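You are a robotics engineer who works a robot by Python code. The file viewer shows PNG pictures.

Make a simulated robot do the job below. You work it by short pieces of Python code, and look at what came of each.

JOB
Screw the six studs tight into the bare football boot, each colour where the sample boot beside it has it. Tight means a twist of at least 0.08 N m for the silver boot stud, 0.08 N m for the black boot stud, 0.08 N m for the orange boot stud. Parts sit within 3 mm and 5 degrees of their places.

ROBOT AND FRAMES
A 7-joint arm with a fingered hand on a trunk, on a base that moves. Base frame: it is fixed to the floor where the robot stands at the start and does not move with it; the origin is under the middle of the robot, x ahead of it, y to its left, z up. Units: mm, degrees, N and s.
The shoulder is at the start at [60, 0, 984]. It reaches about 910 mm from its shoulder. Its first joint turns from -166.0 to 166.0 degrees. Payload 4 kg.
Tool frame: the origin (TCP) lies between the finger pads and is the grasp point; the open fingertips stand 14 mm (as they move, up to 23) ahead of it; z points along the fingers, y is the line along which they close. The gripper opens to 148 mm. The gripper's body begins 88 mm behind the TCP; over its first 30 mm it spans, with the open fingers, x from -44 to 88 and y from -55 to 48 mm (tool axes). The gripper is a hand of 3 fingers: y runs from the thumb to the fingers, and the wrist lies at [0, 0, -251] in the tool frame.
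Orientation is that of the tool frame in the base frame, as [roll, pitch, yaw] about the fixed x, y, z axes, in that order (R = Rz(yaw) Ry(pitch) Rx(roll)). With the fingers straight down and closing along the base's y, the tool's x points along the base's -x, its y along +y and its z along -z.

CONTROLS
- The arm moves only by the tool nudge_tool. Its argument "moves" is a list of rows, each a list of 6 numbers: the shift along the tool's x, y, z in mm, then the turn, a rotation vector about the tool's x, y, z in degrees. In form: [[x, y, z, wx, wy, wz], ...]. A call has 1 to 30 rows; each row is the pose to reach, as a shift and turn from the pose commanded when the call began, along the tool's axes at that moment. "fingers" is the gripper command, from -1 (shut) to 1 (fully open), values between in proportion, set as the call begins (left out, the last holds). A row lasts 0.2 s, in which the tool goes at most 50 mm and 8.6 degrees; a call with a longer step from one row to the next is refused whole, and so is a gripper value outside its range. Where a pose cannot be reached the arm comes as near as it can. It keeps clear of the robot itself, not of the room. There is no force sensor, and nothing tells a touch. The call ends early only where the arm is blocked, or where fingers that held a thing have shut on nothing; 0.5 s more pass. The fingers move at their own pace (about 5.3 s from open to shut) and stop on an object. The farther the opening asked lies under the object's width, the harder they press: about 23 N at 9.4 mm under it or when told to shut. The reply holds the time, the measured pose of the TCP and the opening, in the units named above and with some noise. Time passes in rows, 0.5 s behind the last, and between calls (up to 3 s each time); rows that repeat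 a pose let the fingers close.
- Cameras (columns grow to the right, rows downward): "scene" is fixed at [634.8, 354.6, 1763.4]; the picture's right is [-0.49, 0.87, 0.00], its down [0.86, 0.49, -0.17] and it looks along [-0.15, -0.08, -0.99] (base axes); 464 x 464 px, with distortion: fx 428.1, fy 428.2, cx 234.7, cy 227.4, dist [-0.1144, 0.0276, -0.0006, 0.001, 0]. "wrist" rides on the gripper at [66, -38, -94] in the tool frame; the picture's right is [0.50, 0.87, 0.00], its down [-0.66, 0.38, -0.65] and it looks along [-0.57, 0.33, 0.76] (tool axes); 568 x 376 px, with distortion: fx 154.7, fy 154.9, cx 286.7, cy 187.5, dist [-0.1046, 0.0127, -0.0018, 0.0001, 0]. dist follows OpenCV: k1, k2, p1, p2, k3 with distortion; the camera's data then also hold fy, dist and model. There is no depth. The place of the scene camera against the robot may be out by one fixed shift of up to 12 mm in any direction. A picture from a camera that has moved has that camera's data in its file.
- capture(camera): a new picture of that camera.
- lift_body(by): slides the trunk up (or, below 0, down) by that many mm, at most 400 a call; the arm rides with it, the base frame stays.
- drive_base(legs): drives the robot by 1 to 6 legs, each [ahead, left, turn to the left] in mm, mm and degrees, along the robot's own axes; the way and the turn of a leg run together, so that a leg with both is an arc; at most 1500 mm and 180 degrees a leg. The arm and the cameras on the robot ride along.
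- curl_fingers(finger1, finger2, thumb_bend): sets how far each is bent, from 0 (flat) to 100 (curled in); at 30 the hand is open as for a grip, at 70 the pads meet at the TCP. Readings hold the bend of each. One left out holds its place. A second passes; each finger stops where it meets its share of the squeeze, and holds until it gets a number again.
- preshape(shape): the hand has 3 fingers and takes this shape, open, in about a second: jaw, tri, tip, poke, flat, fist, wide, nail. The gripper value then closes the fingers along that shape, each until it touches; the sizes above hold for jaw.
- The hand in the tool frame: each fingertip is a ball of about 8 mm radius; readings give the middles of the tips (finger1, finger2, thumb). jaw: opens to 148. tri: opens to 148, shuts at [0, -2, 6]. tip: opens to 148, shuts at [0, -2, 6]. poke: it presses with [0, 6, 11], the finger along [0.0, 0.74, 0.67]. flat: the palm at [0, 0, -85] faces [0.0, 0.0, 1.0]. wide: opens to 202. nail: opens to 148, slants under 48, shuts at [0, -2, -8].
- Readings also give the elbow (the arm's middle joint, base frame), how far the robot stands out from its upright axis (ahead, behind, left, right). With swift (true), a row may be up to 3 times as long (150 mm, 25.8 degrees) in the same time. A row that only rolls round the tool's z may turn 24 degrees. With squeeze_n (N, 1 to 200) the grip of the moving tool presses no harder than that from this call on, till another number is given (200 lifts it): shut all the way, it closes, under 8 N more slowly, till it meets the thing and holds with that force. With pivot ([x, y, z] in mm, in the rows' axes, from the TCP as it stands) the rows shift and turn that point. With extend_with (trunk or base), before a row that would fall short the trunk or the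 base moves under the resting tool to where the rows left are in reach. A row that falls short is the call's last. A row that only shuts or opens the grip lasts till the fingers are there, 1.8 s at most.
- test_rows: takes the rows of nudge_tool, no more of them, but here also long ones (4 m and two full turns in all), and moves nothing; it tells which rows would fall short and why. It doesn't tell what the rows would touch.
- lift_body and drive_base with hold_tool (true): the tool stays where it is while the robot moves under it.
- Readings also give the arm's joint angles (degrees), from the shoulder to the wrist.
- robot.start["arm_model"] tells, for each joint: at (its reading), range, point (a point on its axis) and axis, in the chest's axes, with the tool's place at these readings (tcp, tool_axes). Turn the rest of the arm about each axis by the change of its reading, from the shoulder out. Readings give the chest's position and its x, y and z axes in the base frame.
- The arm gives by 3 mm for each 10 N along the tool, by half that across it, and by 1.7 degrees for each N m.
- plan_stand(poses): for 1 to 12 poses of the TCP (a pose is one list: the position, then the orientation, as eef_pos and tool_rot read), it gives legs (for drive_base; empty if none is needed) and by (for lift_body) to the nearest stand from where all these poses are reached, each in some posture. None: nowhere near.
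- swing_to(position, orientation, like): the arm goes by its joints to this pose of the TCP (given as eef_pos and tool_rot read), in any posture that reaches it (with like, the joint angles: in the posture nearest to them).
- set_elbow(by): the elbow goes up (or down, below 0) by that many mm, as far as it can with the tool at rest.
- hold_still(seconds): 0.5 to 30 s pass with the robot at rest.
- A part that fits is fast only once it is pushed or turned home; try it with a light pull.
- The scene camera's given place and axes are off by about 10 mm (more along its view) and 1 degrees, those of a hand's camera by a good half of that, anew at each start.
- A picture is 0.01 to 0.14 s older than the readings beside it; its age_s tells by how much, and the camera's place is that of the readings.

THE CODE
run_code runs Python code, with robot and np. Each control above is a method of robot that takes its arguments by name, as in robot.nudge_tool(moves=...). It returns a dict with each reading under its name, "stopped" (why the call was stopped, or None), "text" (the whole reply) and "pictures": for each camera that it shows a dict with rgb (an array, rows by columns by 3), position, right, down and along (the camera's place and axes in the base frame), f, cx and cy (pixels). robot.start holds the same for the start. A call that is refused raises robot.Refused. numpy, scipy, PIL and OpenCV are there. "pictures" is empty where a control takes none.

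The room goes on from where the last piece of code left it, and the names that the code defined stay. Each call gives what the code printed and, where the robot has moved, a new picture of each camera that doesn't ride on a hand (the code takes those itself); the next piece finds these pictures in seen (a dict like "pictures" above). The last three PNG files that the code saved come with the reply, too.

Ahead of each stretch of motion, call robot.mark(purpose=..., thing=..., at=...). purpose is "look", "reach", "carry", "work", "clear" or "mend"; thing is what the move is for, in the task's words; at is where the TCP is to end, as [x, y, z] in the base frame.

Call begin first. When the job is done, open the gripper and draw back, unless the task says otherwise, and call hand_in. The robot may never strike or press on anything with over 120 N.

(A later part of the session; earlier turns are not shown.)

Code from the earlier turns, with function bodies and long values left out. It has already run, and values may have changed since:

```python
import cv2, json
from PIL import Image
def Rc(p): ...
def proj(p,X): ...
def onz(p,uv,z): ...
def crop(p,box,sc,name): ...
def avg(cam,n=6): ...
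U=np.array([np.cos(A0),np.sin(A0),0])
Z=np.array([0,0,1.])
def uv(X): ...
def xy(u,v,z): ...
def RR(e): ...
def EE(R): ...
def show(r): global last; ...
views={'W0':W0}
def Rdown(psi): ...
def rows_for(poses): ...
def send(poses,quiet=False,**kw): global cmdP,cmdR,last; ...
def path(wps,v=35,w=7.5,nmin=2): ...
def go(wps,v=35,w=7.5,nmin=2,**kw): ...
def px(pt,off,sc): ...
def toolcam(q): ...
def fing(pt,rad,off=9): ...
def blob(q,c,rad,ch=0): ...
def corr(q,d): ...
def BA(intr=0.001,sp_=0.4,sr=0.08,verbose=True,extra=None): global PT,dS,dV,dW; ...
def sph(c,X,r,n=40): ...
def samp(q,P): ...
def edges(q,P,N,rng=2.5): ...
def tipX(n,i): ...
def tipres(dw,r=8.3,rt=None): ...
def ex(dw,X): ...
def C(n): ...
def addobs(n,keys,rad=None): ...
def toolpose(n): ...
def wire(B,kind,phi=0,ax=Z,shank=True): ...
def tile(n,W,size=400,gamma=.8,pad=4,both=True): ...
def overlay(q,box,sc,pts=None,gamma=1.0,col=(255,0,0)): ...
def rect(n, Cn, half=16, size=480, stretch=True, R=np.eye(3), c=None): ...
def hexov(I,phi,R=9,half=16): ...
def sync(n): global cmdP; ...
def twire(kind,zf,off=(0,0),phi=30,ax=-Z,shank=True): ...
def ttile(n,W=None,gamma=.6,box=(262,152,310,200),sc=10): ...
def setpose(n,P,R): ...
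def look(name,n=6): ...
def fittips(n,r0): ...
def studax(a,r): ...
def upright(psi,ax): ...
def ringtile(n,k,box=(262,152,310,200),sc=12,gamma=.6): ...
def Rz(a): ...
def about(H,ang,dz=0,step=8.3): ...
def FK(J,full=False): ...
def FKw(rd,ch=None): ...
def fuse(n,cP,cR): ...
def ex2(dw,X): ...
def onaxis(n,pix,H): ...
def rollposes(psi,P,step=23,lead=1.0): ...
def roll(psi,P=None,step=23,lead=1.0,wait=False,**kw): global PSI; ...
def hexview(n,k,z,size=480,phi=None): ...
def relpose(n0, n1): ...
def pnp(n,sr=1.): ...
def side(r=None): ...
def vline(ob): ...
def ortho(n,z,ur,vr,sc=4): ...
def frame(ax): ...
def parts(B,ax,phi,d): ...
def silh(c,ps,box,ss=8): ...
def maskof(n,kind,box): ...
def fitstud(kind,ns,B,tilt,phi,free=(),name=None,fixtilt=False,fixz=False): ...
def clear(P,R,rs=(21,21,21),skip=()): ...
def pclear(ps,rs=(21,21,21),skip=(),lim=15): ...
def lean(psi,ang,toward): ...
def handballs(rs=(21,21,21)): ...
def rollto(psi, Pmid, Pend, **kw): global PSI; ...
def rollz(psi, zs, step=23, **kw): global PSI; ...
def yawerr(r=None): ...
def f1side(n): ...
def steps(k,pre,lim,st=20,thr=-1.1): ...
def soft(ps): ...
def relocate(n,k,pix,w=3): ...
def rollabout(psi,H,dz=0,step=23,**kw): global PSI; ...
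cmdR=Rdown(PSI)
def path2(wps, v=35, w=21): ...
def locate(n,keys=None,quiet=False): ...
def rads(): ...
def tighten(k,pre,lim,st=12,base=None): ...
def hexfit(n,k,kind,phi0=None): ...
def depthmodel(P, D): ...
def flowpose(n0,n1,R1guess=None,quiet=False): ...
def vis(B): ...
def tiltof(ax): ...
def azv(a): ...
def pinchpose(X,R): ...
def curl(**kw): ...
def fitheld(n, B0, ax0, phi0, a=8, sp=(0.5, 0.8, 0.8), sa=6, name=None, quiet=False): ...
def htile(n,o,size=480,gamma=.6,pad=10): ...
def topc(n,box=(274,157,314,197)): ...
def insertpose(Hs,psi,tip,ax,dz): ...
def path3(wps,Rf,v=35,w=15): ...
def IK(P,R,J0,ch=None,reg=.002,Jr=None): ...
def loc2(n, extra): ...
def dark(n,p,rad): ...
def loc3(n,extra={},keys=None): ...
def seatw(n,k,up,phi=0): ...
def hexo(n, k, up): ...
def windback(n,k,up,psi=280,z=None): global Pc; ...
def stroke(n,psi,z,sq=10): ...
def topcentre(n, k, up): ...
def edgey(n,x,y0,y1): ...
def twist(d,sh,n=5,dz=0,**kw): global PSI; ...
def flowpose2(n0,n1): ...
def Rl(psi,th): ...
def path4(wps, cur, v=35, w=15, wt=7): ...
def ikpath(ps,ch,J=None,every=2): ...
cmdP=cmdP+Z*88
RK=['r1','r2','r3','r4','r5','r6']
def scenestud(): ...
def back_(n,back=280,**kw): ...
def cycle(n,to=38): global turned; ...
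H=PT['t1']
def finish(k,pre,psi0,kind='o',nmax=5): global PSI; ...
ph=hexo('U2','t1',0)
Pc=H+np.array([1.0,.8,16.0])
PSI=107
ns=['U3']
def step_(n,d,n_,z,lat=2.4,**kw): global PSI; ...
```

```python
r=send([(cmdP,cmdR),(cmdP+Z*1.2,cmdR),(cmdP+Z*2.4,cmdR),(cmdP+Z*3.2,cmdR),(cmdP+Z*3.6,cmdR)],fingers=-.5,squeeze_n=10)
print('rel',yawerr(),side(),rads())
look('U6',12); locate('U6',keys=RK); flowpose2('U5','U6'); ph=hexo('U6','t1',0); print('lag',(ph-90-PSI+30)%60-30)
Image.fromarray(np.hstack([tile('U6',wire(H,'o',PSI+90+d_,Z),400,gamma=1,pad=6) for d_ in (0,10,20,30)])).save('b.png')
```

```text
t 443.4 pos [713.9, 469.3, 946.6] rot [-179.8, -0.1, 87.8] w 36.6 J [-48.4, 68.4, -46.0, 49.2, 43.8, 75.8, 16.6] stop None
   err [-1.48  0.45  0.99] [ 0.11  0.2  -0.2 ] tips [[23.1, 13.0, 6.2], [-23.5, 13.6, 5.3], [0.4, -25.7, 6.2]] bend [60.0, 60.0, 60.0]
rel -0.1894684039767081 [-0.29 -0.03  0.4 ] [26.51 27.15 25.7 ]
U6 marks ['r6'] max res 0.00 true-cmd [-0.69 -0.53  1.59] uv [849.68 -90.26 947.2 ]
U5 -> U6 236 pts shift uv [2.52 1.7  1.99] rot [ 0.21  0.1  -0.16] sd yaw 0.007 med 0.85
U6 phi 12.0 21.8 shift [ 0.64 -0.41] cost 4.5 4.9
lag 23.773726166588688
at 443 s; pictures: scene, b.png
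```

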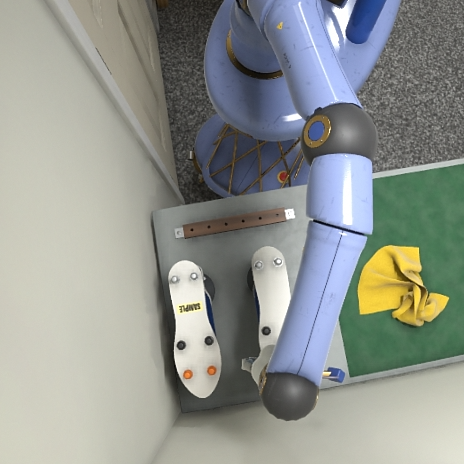

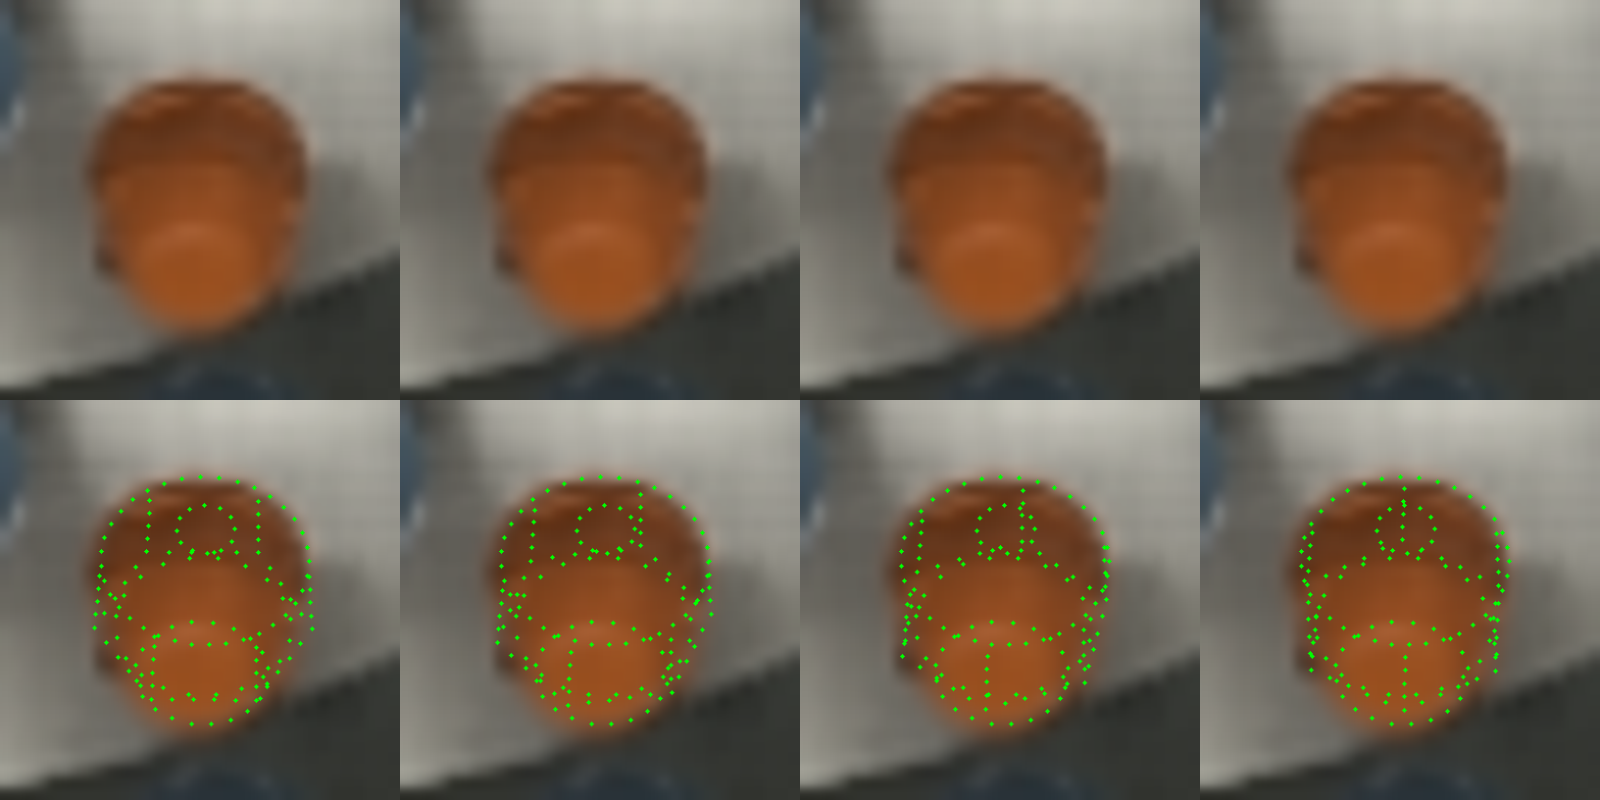

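```python
views['X0']=views['S0']; dV.pop('X0',None)
exp={'h1':(154+27+90)%60,'h2':None,'m1':(-26+9+90)%60,'m2':(111+90)%60}
print(exp)
def goodviews(k,t0):
    out=[]
    for n,q in views.items():
        if n[0]=='S' or 'read' not in q or q['read']['time_s']<t0 or q['flt'].shape[1]!=568: continue
        c=C(n); cc=(PT[k]+Z*6-c['position'])@Rc(c)
        if cc[2]<10 or np.hypot(cc[0],cc[1])/cc[2]>2.3: continue
        p=proj(c,PT[k]+Z*6)[0]
        if 16<p[0]<552 and 14<p[1]<360 and not(175<p[0]<400 and p[1]>158): out.append((round(cc[2]),n,q['read']['time_s']))
    return sorted(out)
for k,t0 in(('h1',136),('h2',140),('m1',270),('m2',430)): print(k,goodviews(k,t0)[:8])
rows=[]
for k,kind,first,t0,ph in(('h1','s','K3',136,exp['h1']),('h2','s','M8',140,25)):
    ns_=[first]+[n for _,n,_ in goodviews(k,t0)[:5]]
    rows.append(np.hstack([tile(n,wire(PT[k],kind,ph,Z,False),280,gamma=1.3,pad=5) for n in ns_]))
Image.fromarray(np.vstack(rows)).save('a.png')
```

```text
{'h1': 31, 'h2': None, 'm1': 13, 'm2': 21}
h1 [(69, 'T4', 356.2), (69, 'T5', 358.2), (70, 'T3', 355.7), (71, 'T2', 355.1), (76, 'N0', 139.6), (80, 'T13', 377.0), (86, 'T1', 352.3), (89, 'T6', 359.3)]
h2 [(82, 'P11', 204.4), (83, 'U0', 431.0), (85, 'T25', 423.1), (88, 'P17_146', 246.7), (90, 'T4', 356.2), (90, 'T5', 358.2), (91, 'T3', 355.7), (92, 'T2', 355.1)]
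m1 [(104, 'T13', 377.0), (108, 'T4', 356.2), (108, 'T5', 358.2), (109, 'R10', 286.3), (109, 'T18', 412.7), (109, 'T3', 355.7), (110, 'R8', 284.9), (110, 'T2', 355.1)]
m2 [(103, 'U0', 431.0), (106, 'U1c', 432.4), (107, 'U3', 438.4), (110, 'U1_0', 434.1), (113, 'U4', 439.8), (117, 'U1_1', 435.1), (118, 'U2', 436.9), (119, 'U5', 440.9)]
at 443 s; pictures: a.png
```

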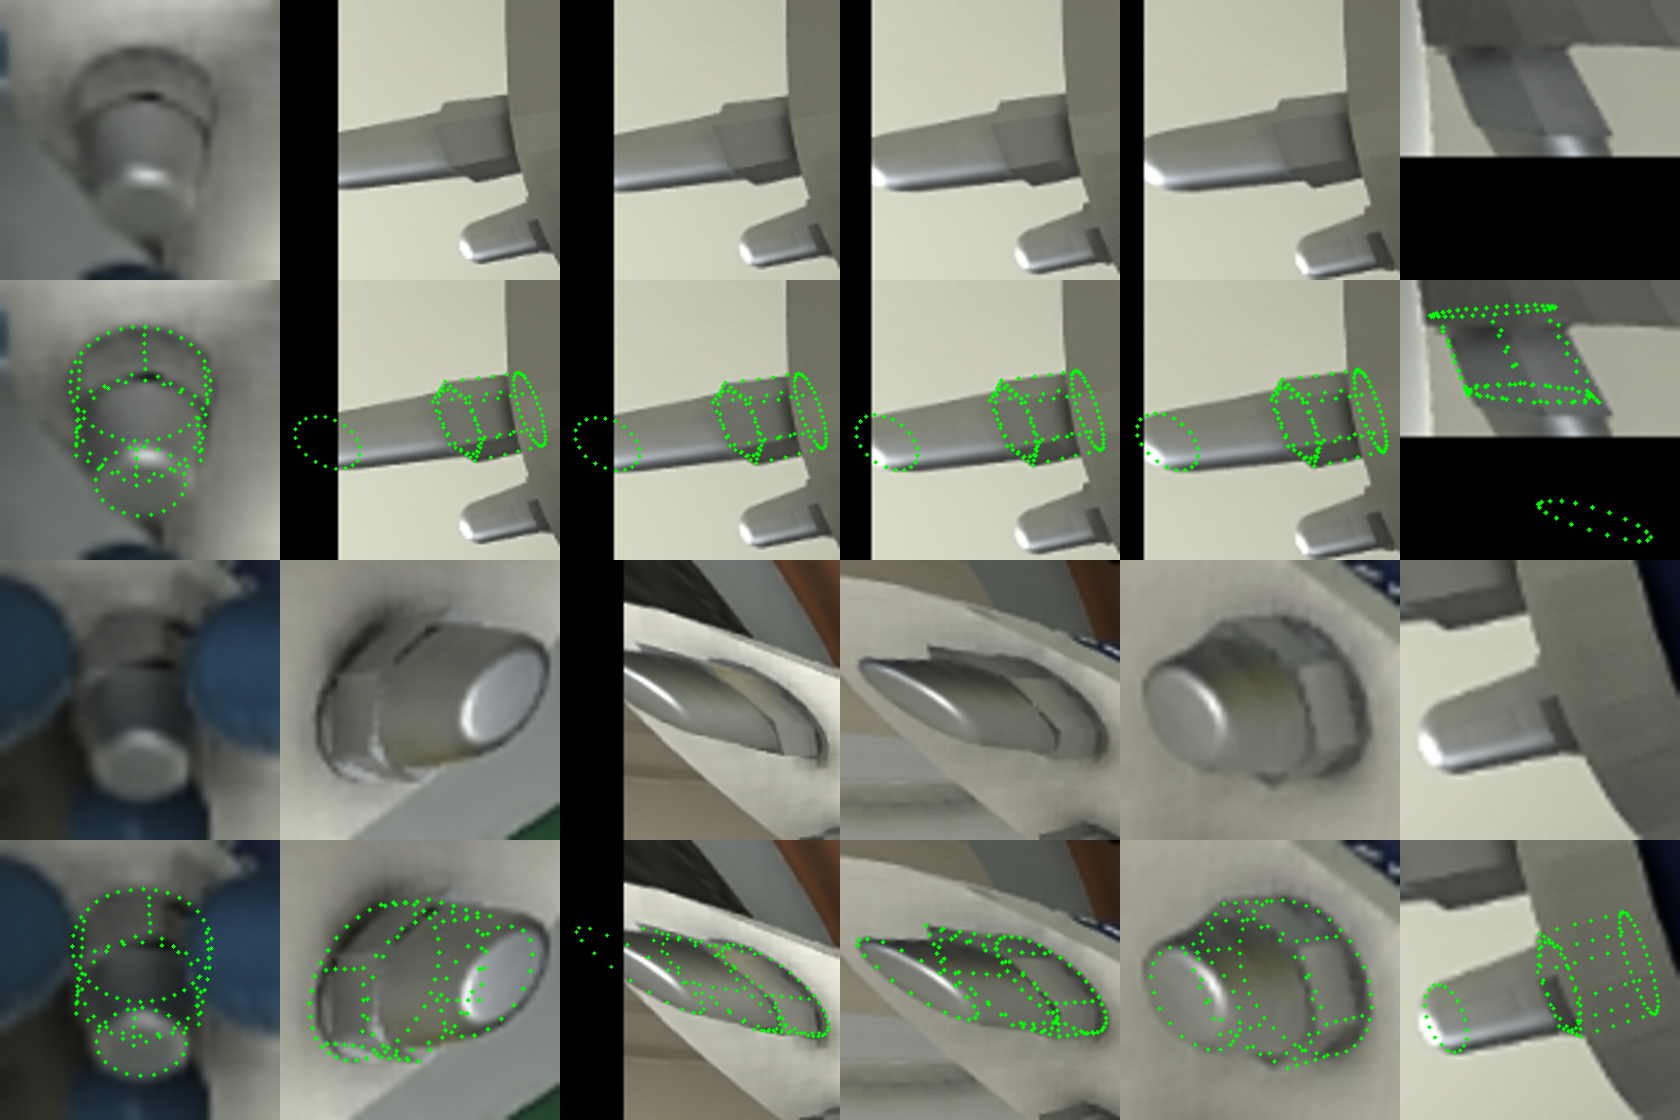

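```python
def persp(n,k,z=6,half=13,size=300,pts=None):
    # undistorted view straight at the stud, top of the stud upward
    c=C(n); X=PT[k]+Z*z; a=X-c['position']; a/=np.linalg.norm(a); r_=np.cross(a,Z); r_/=np.linalg.norm(r_); up=np.cross(r_,a)
    I=rect(n,X,half,size,True,np.c_[r_,up,-a]); J=I.copy()
    if pts is not None:
        D=pts-c['position']; Y=D*(((X-c['position'])@a)/(D@a))[:,None]+c['position']-X
        for x,y in zip(Y@r_,Y@up): cv2.circle(J,(int((x/half+1)*size/2),int((1-y/half)*size/2)),1,(255,0,0),-1)
    cv2.putText(I,n+' '+k,(3,14),0,.5,(255,255,0)); return np.vstack([I,J])
def hexw(k,phi): 
    h=np.array([PT[k]+8.5*azv(phi+30+60*i) for i in range(6)]); return np.vstack([h+Z*z for z in np.linspace(1,8.6,7)]+[h*(1-t)+np.roll(h,1,0)*t+Z*8.6 for t in np.linspace(0,1,8)])
Image.fromarray(np.vstack([np.hstack([persp(n,'h1',pts=hexw('h1',27)) for n in('K3','T1','T6','T13','X0','R13')]),np.hstack([persp(n,'h2',pts=hexw('h2',17)) for n in('M4','M8','M9','P11','P17_146','U0')])])).save('a.png')
Image.fromarray(np.vstack([np.hstack([persp(n,'m1',pts=hexw('m1',13)) for n in('N10','N13','R10','T13','T18','U6')]),np.hstack([persp(n,'m2',pts=hexw('m2',21)) for n in('P18','M3','Q3','R11','U0','U6')])])).save('b.png')
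```

```text
at 443 s; pictures: a.png, b.png
```

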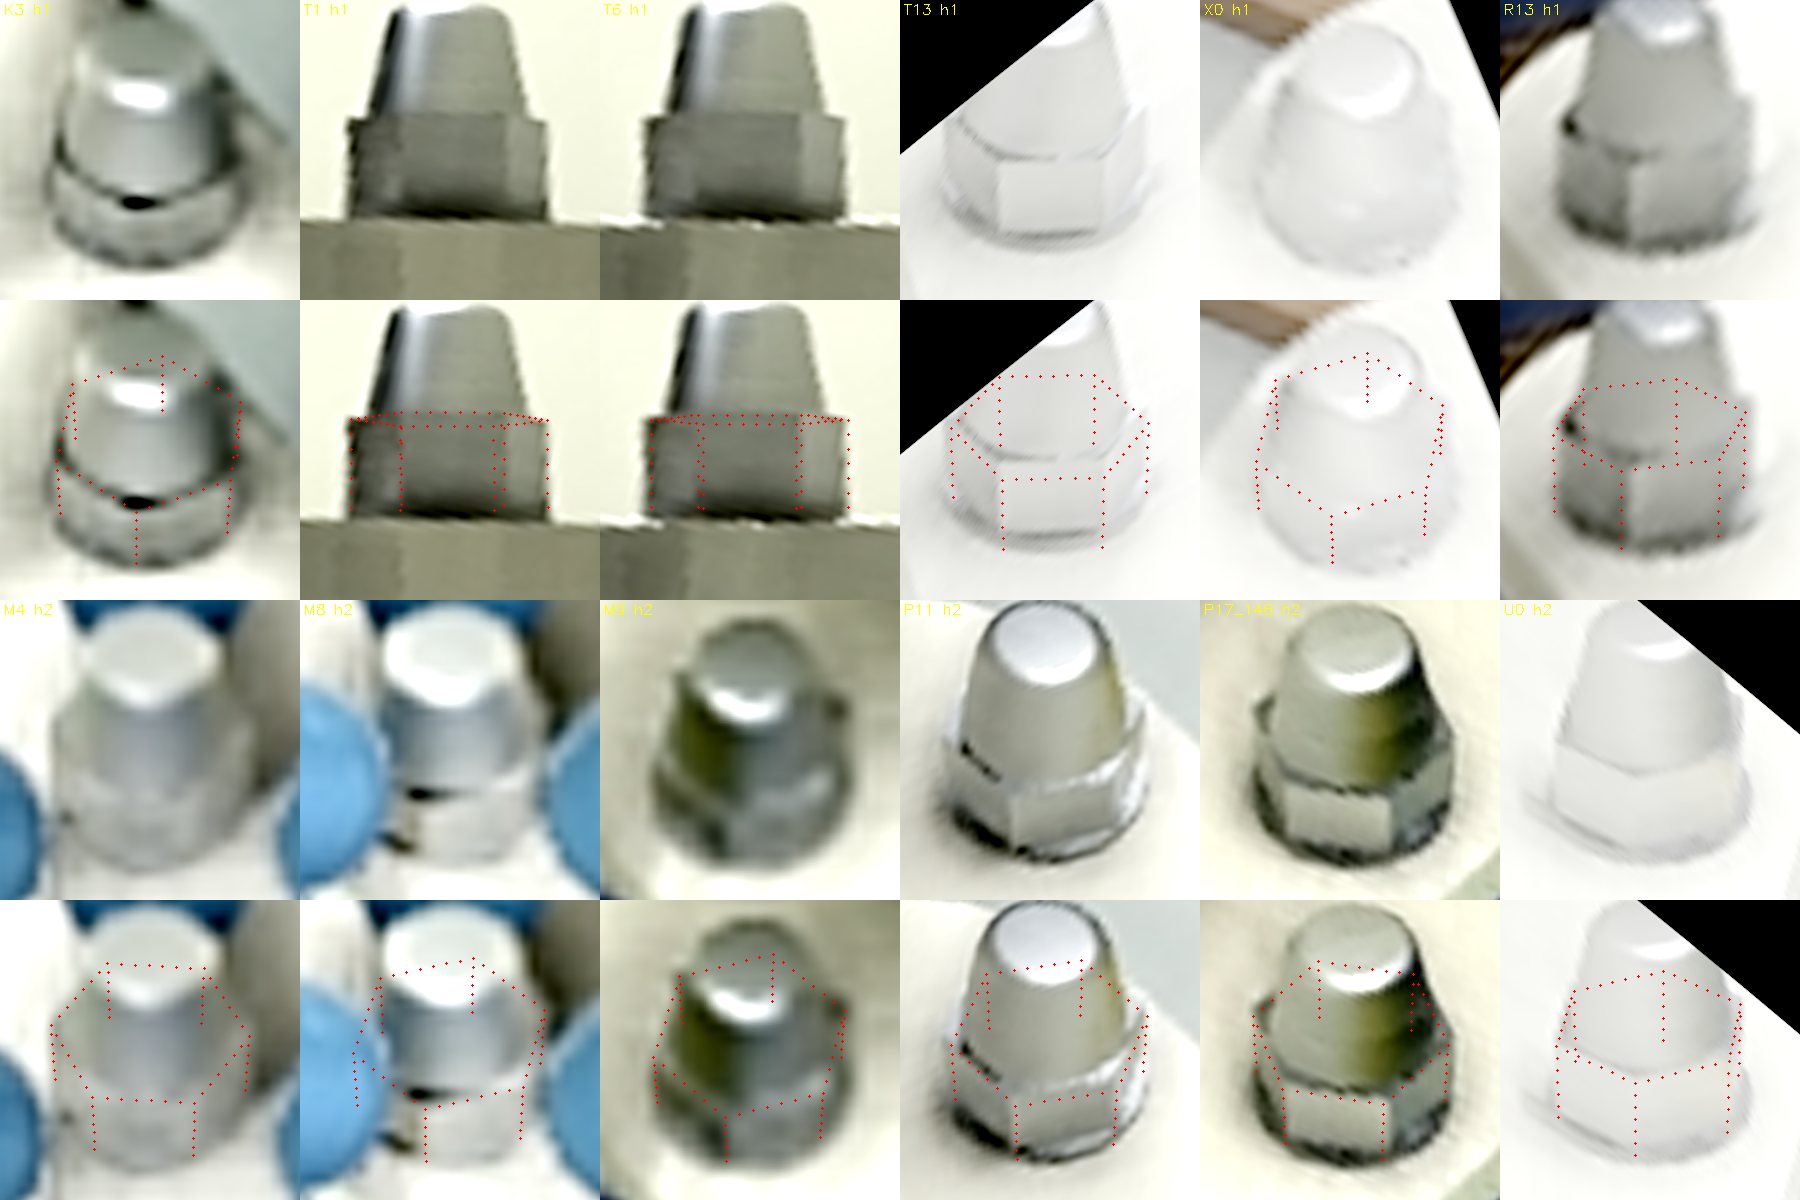

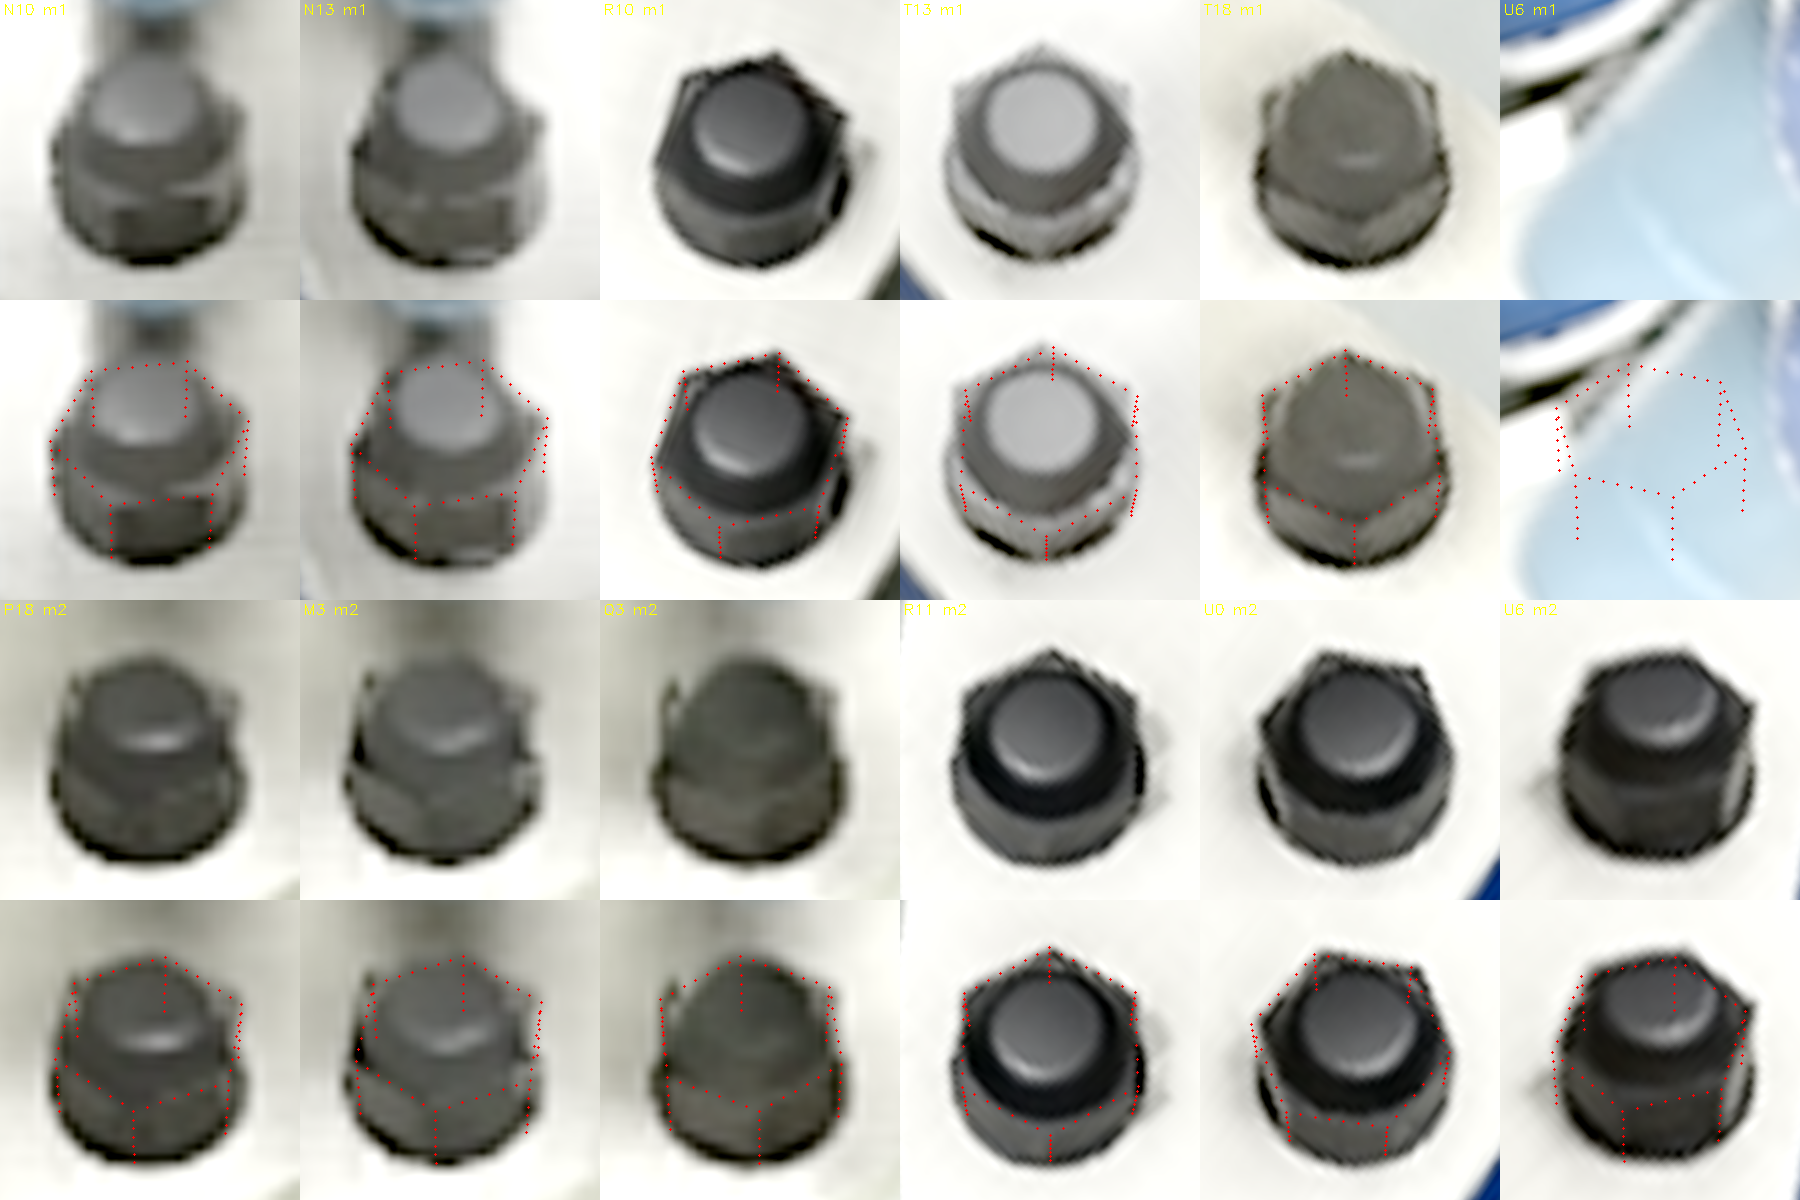

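```python
Image.fromarray(np.vstack([np.hstack([persp(n,'t1',pts=hexw('t1',24)) for n in('R24','R28','R32','T13','T17b','U0')]),np.hstack([persp(n,'t1',pts=hexw('t1',24)) for n in('U2','U6','T1')]+[persp(n,'t2',pts=hexw('t2',43)) for n in('T22','T27','U6')])])).save('a.png')
```

```text
at 443 s; pictures: a.png
```

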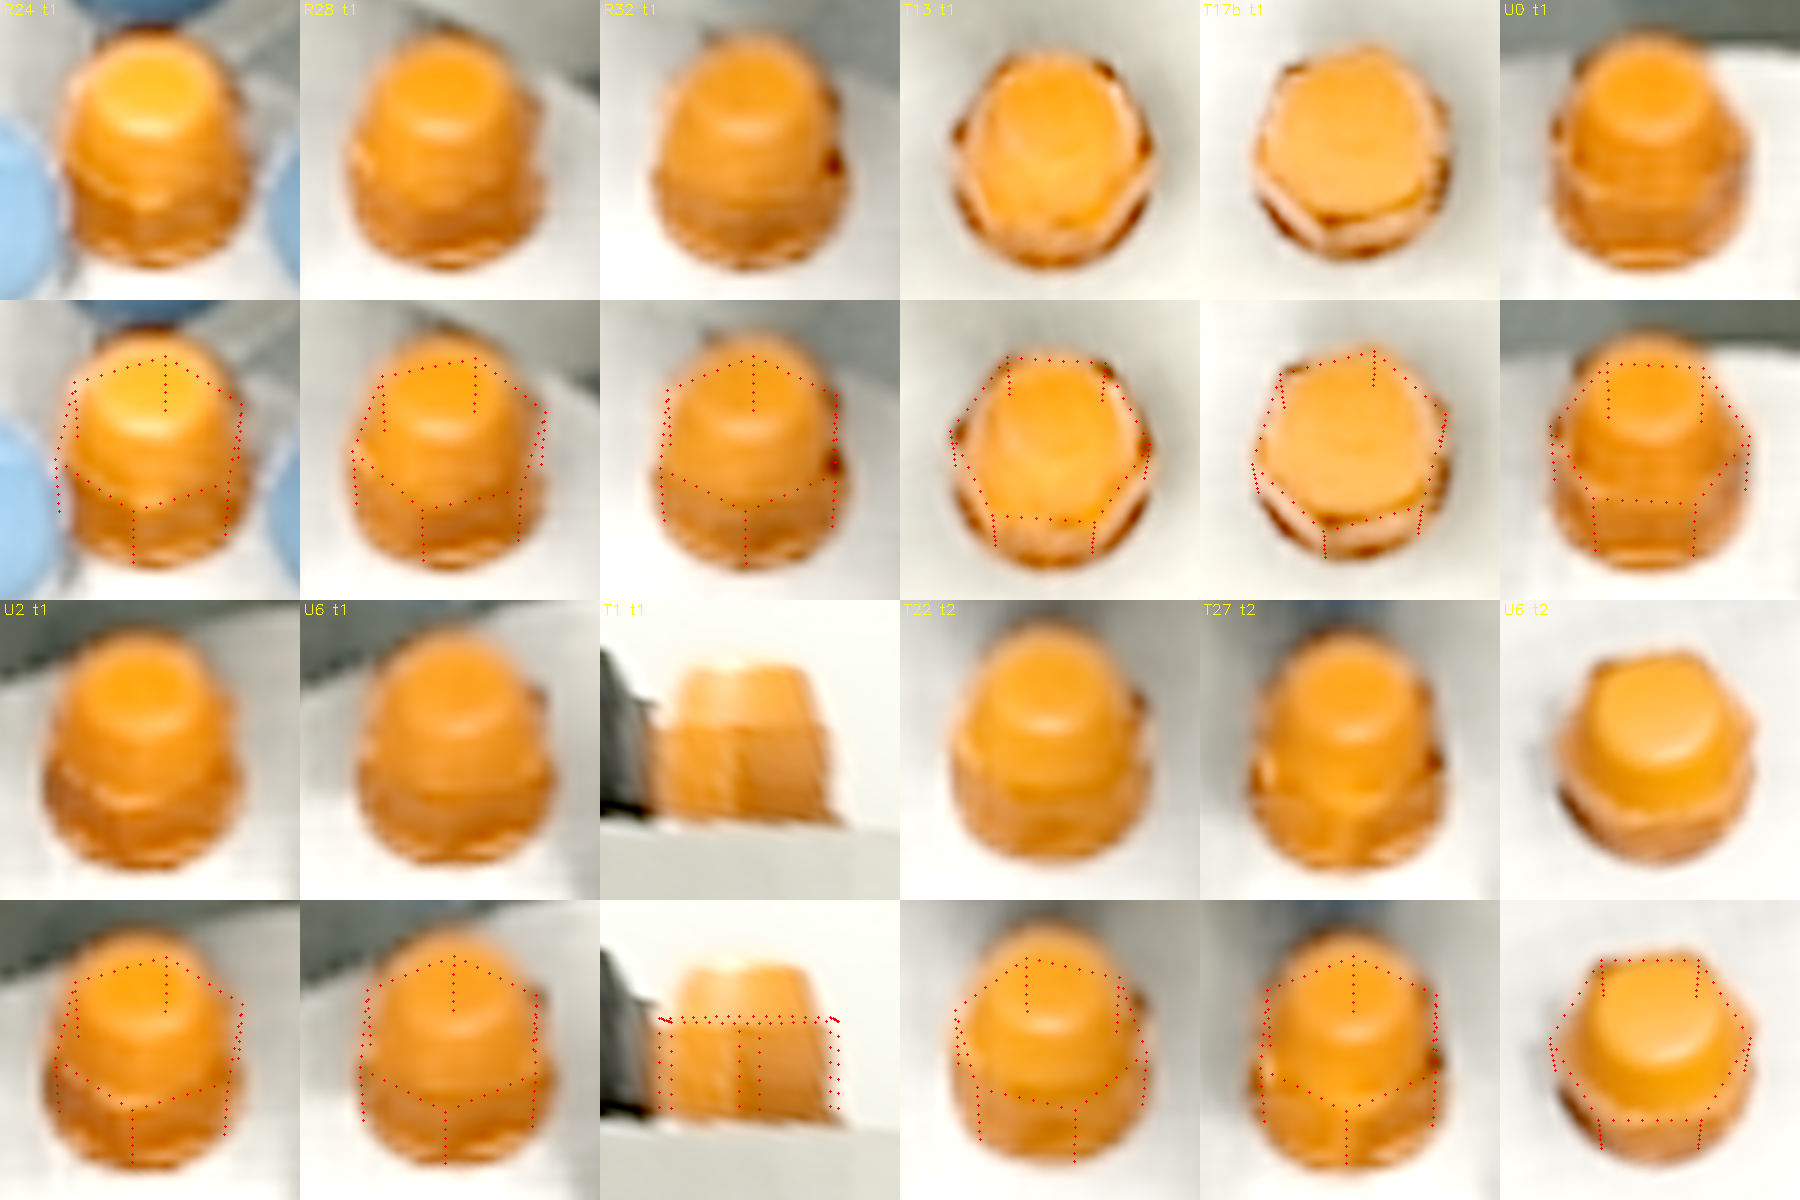

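```python
r=send([(Pc,Rdown(93)),(Pc-Z*.6,Rdown(97))]+[(Pc-Z*1.1,Rdown(97))]*3+[(Pc-Z*1.9,Rdown(97))],fingers=-1,squeeze_n=12); PSI=97
print('closed',yawerr(),side(),rads()); look('U7',6); print(topcentre('U7','t1',0)[0]); ns=['U7']
if rads().max()<16.5:
    step_('U8',7,5,Pc[2]-3.6,lat=2.8,squeeze_n=22)
    if rads().mean()>12.3 and side()[:2].min()>-2.4: step_('U9',7,3,Pc[2]-3.6,lat=3.2)
Image.fromarray(np.hstack([ttile(n,None,.8,box=(270,162,302,194),sc=15)[:480] for n in ns])).save('b.png')
```

```text
t 444.9 pos [714.4, 466.4, 945.8] rot [-180.0, -0.2, 96.9] w 13.3 J [-48.2, 67.5, -44.3, 50.6, 42.3, 74.5, 7.5] stop None
   err [-0.88  0.35  2.49] [ 0.2   0.02 -0.1 ] tips [[11.5, 6.1, 6.0], [-11.4, 6.8, 6.3], [0.7, -14.2, 6.0]] bend [67.0, 67.0, 66.0]
closed -0.13877725243501787 [-0.47 -0.19  0.7 ] [13.02 13.27 14.22]
[285.02 185.07]
t 446.2 pos [714.2, 466.7, 944.5] rot [180.0, -0.1, 90.1] w 14.3 J [-48.3, 68.0, -45.0, 50.1, 42.9, 74.8, 14.3] stop None
   err [-1.08 -2.15  2.89] [0.1 0.  0.1] tips [[11.9, 6.1, 5.2], [-11.0, 8.0, 5.3], [0.0, -14.7, 4.9]] bend [68.0, 68.0, 66.0]
  >> U8 90 0.06 [-0.67 -1.43  0.  ] [13.37 13.6  14.7 ] [284.98 185.58]
t 447.2 pos [714.2, 466.8, 944.5] rot [-179.8, -0.1, 83.0] w 14.3 J [-48.4, 68.3, -45.6, 49.7, 43.5, 75.4, 21.3] stop None
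   err [-1.47 -2.43  2.89] [0.12 0.19 0.  ] tips [[12.5, 5.0, 4.7], [-11.0, 8.0, 5.3], [0.0, -14.7, 4.9]] bend [68.0, 68.0, 66.0]
  >> U9 83 0.01 [-1.92 -1.43  0.  ] [13.46 13.6  14.7 ] [284.97 185.69]
at 447 s; pictures: scene, b.png
```

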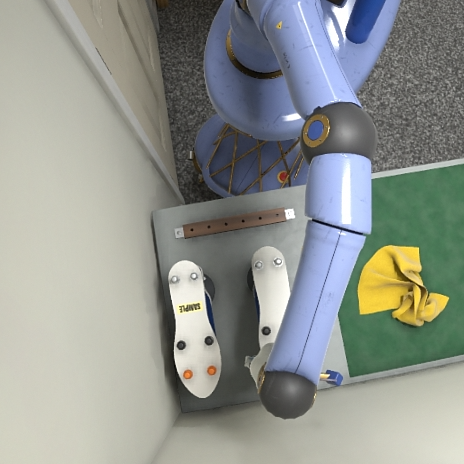

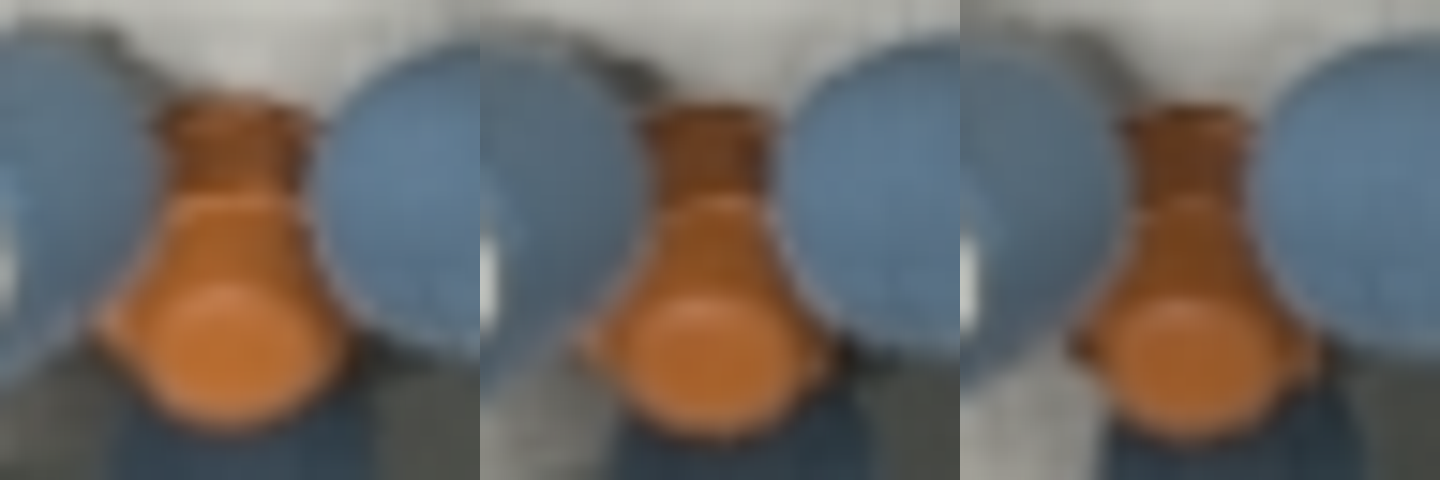

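```python
step_('U10',5,3,Pc[2]-2.4,lat=3.2,squeeze_n=23)
Image.fromarray(np.hstack([ttile(n,None,.8,box=(270,162,302,194),sc=15)[:480] for n in ns])).save('b.png')
```

```text
t 448.2 pos [714.2, 467.6, 944.2] rot [-179.9, 0.3, 78.0] w 14.3 J [-48.7, 68.5, -46.3, 49.7, 43.8, 75.5, 26.3] stop None
   err [-1.74 -1.58  1.39] [-0.27  0.16 -0.  ] tips [[10.6, 4.7, 5.3], [-11.1, 9.4, 4.8], [0.0, -14.7, 4.9]] bend [68.0, 67.0, 66.0]
  >> U10 78 -0.01 [-1.23 -2.59  0.  ] [11.6  14.55 14.7 ] [285.05 186.43]
at 448 s; pictures: scene, b.png
```

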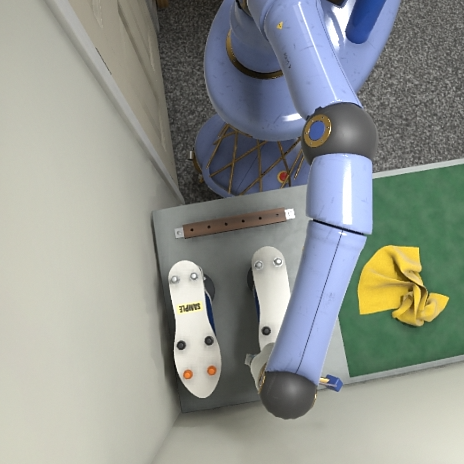

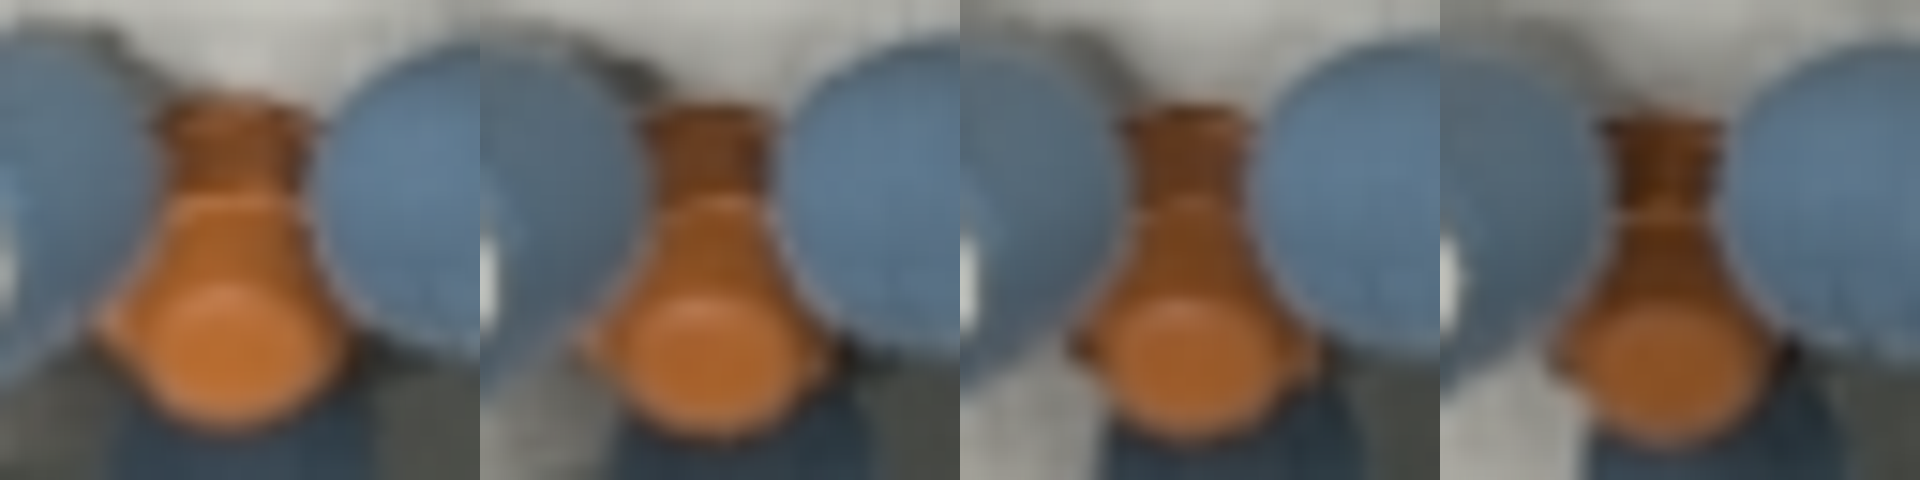

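```python
robot.mark(purpose='clear',thing='orange boot stud',at=list(xy(700,-90,1060)))
r=send([(cmdP,cmdR),(cmdP+Z*1.2,cmdR),(cmdP+Z*2.2,cmdR),(cmdP+Z*2.8,cmdR),(cmdP+Z*3,cmdR)],fingers=-.5,squeeze_n=10)
print('rel',yawerr(),side(),rads())
look('U11',12); locate('U11',keys=RK); flowpose2('U10','U11'); ph=hexo('U11','t1',0); print('lag',(ph-90-PSI+30)%60-30)
Image.fromarray(np.hstack([persp(n,'t1',pts=hexw('t1',20)) for n in('U2','U6','U11')])).save('b.png')
```

```text
t 450.4 pos [714.3, 468.0, 945.8] rot [-179.9, 0.1, 77.8] w 36.6 J [-48.7, 68.4, -46.2, 49.6, 43.8, 75.7, 26.7] stop None
   err [-1.64 -1.18 -0.01] [-0.08  0.12 -0.2 ] tips [[21.7, 12.9, 5.7], [-24.3, 12.6, 6.5], [0.1, -26.4, 6.1]] bend [60.0, 60.0, 60.0]
rel -0.2606528195293274 [0.32 1.24 0.1 ] [25.24 27.37 26.4 ]
U11 marks ['r6'] max res 0.01 true-cmd [-2.06 -1.18 -0.04] uv [848.85 -90.01 945.76]
U10 -> U11 330 pts shift uv [0.57 1.39 1.48] rot [ 0.11  0.02 -0.31] sd yaw 0.005 med 0.80
U11 phi 30.0 26.9 shift [-0.25 -0.48] cost 4.1 4.4
lag -21.129535461659998
at 450 s; pictures: scene, b.png
```

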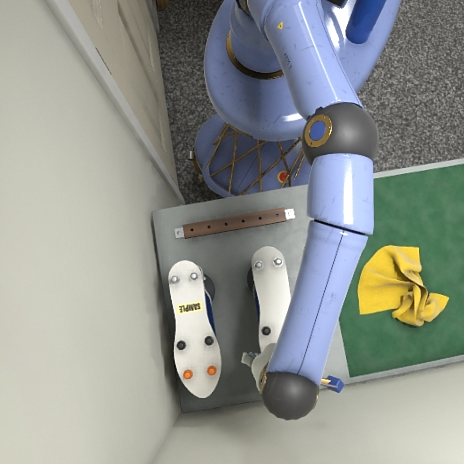

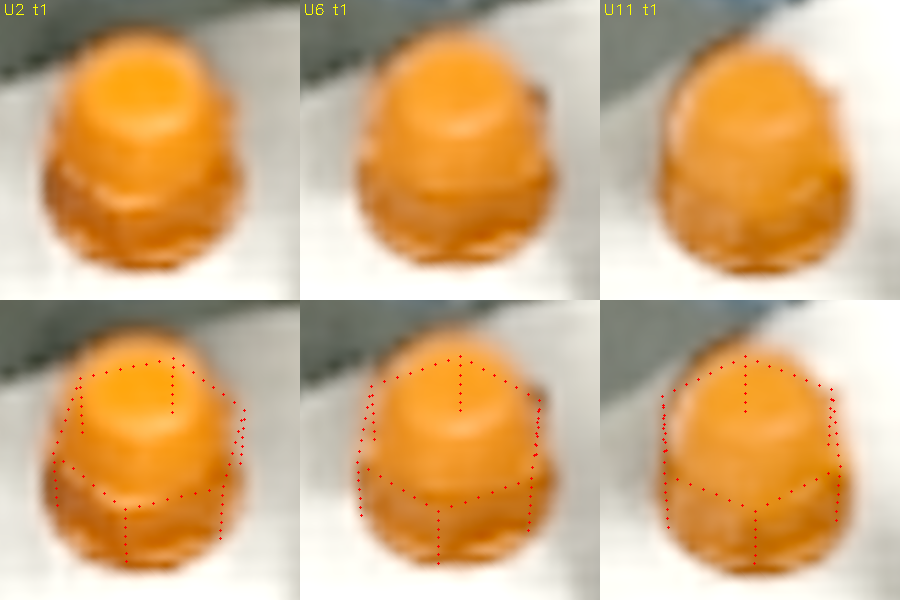

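```python
ps=soft(path([(cmdP+Z*40-U*3,cmdR),(xy(780,-50,1050),Rdown(95)),(xy(690,40,1070),Rdown(110))],v=38))
print(len(ps),pclear(ps[2:],(40,40,40),lim=30)); t_=robot.test_rows(moves=rows_for(ps))['text']; print(t_)
if t_.startswith('every'):
    robot.mark(purpose='clear',thing='football boot',at=list(ps[-1][0]))
    r=send(ps,fingers=1); PSI=110
    look('V0',8); qs=avg('scene',8)
    Image.fromarray(overlay(views['V0'],(0,0,568,376),2,None,.9)).save('a.png')
    s0=np.array(Image.fromarray(robot.start['pictures']['scene']['rgb']).crop((140,150,464,420)).resize((972,810),Image.BICUBIC))
    Image.fromarray(np.hstack([s0,overlay(qs,(140,150,464,420),3)])).save('b.png')
```

```text
11 {'boot': 24.0, 'm2': 21.9, 't1': 25.9, 't2': 21.0}
every row is in reach
fingertips at the last pose, as now bent (base frame): [[512.0, 493.0, 1065.0], [528.0, 449.0, 1065.0], [483.0, 459.0, 1065.0]]
t 452.9 pos [507.5, 468.2, 1070.1] rot [-180.0, -0.1, 109.6] w 148.0 J [-83.8, 32.1, -53.5, 96.5, 28.0, 65.8, 3.3] stop None
   err [-1.11  0.21  0.1 ] [ 0.09  0.03 -0.4 ] tips [[70.8, 41.1, 6.1], [-71.8, 41.0, 6.3], [-0.1, -81.9, 6.6]] bend [30.0, 30.0, 30.0]
at 453 s; pictures: scene, a.png, b.png
```

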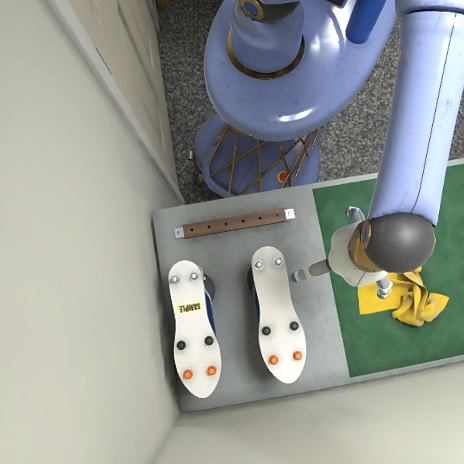

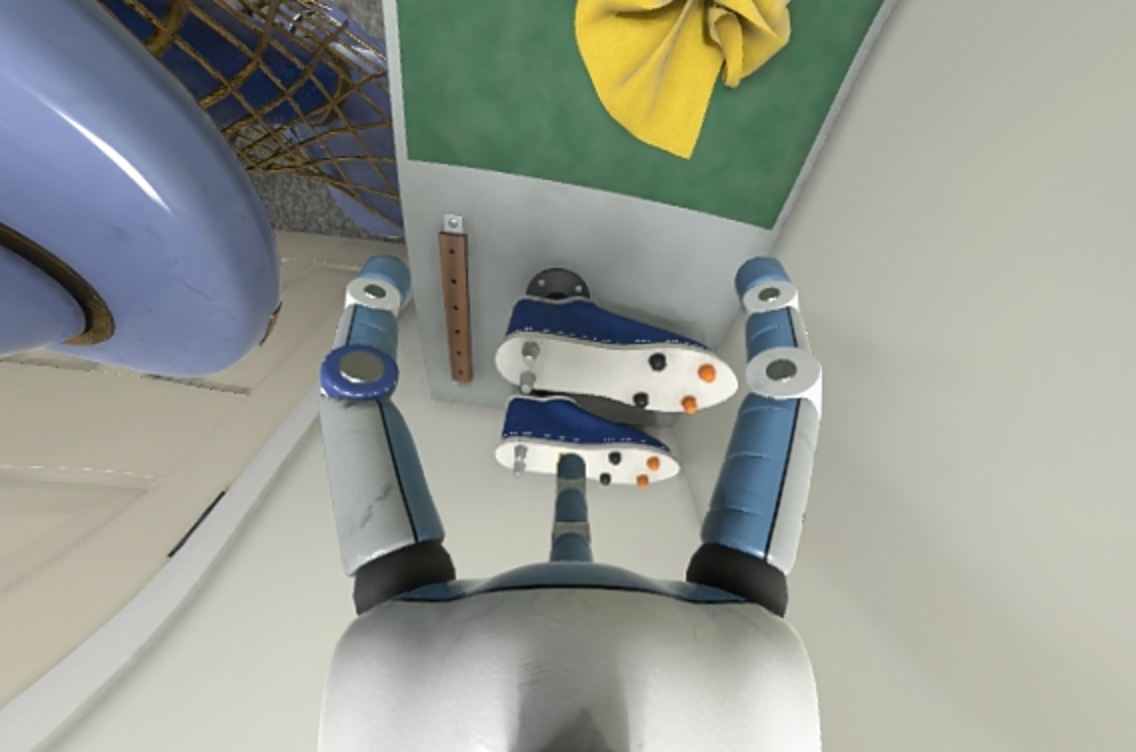

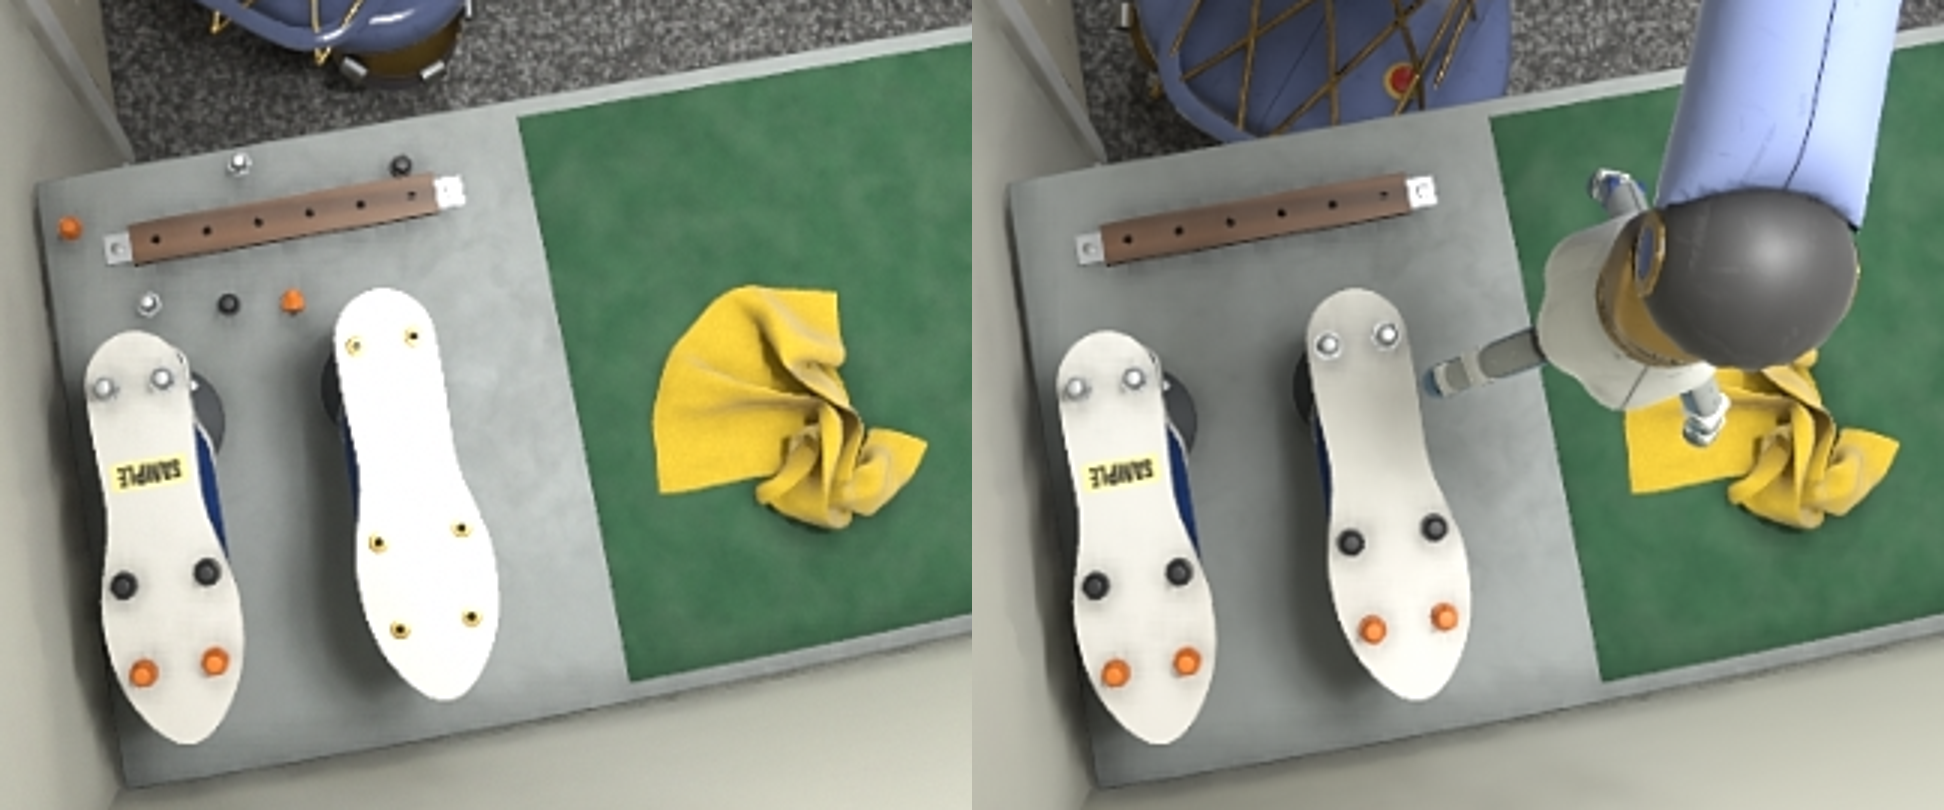

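Request:
hand_in()

```text
Handed in.
```

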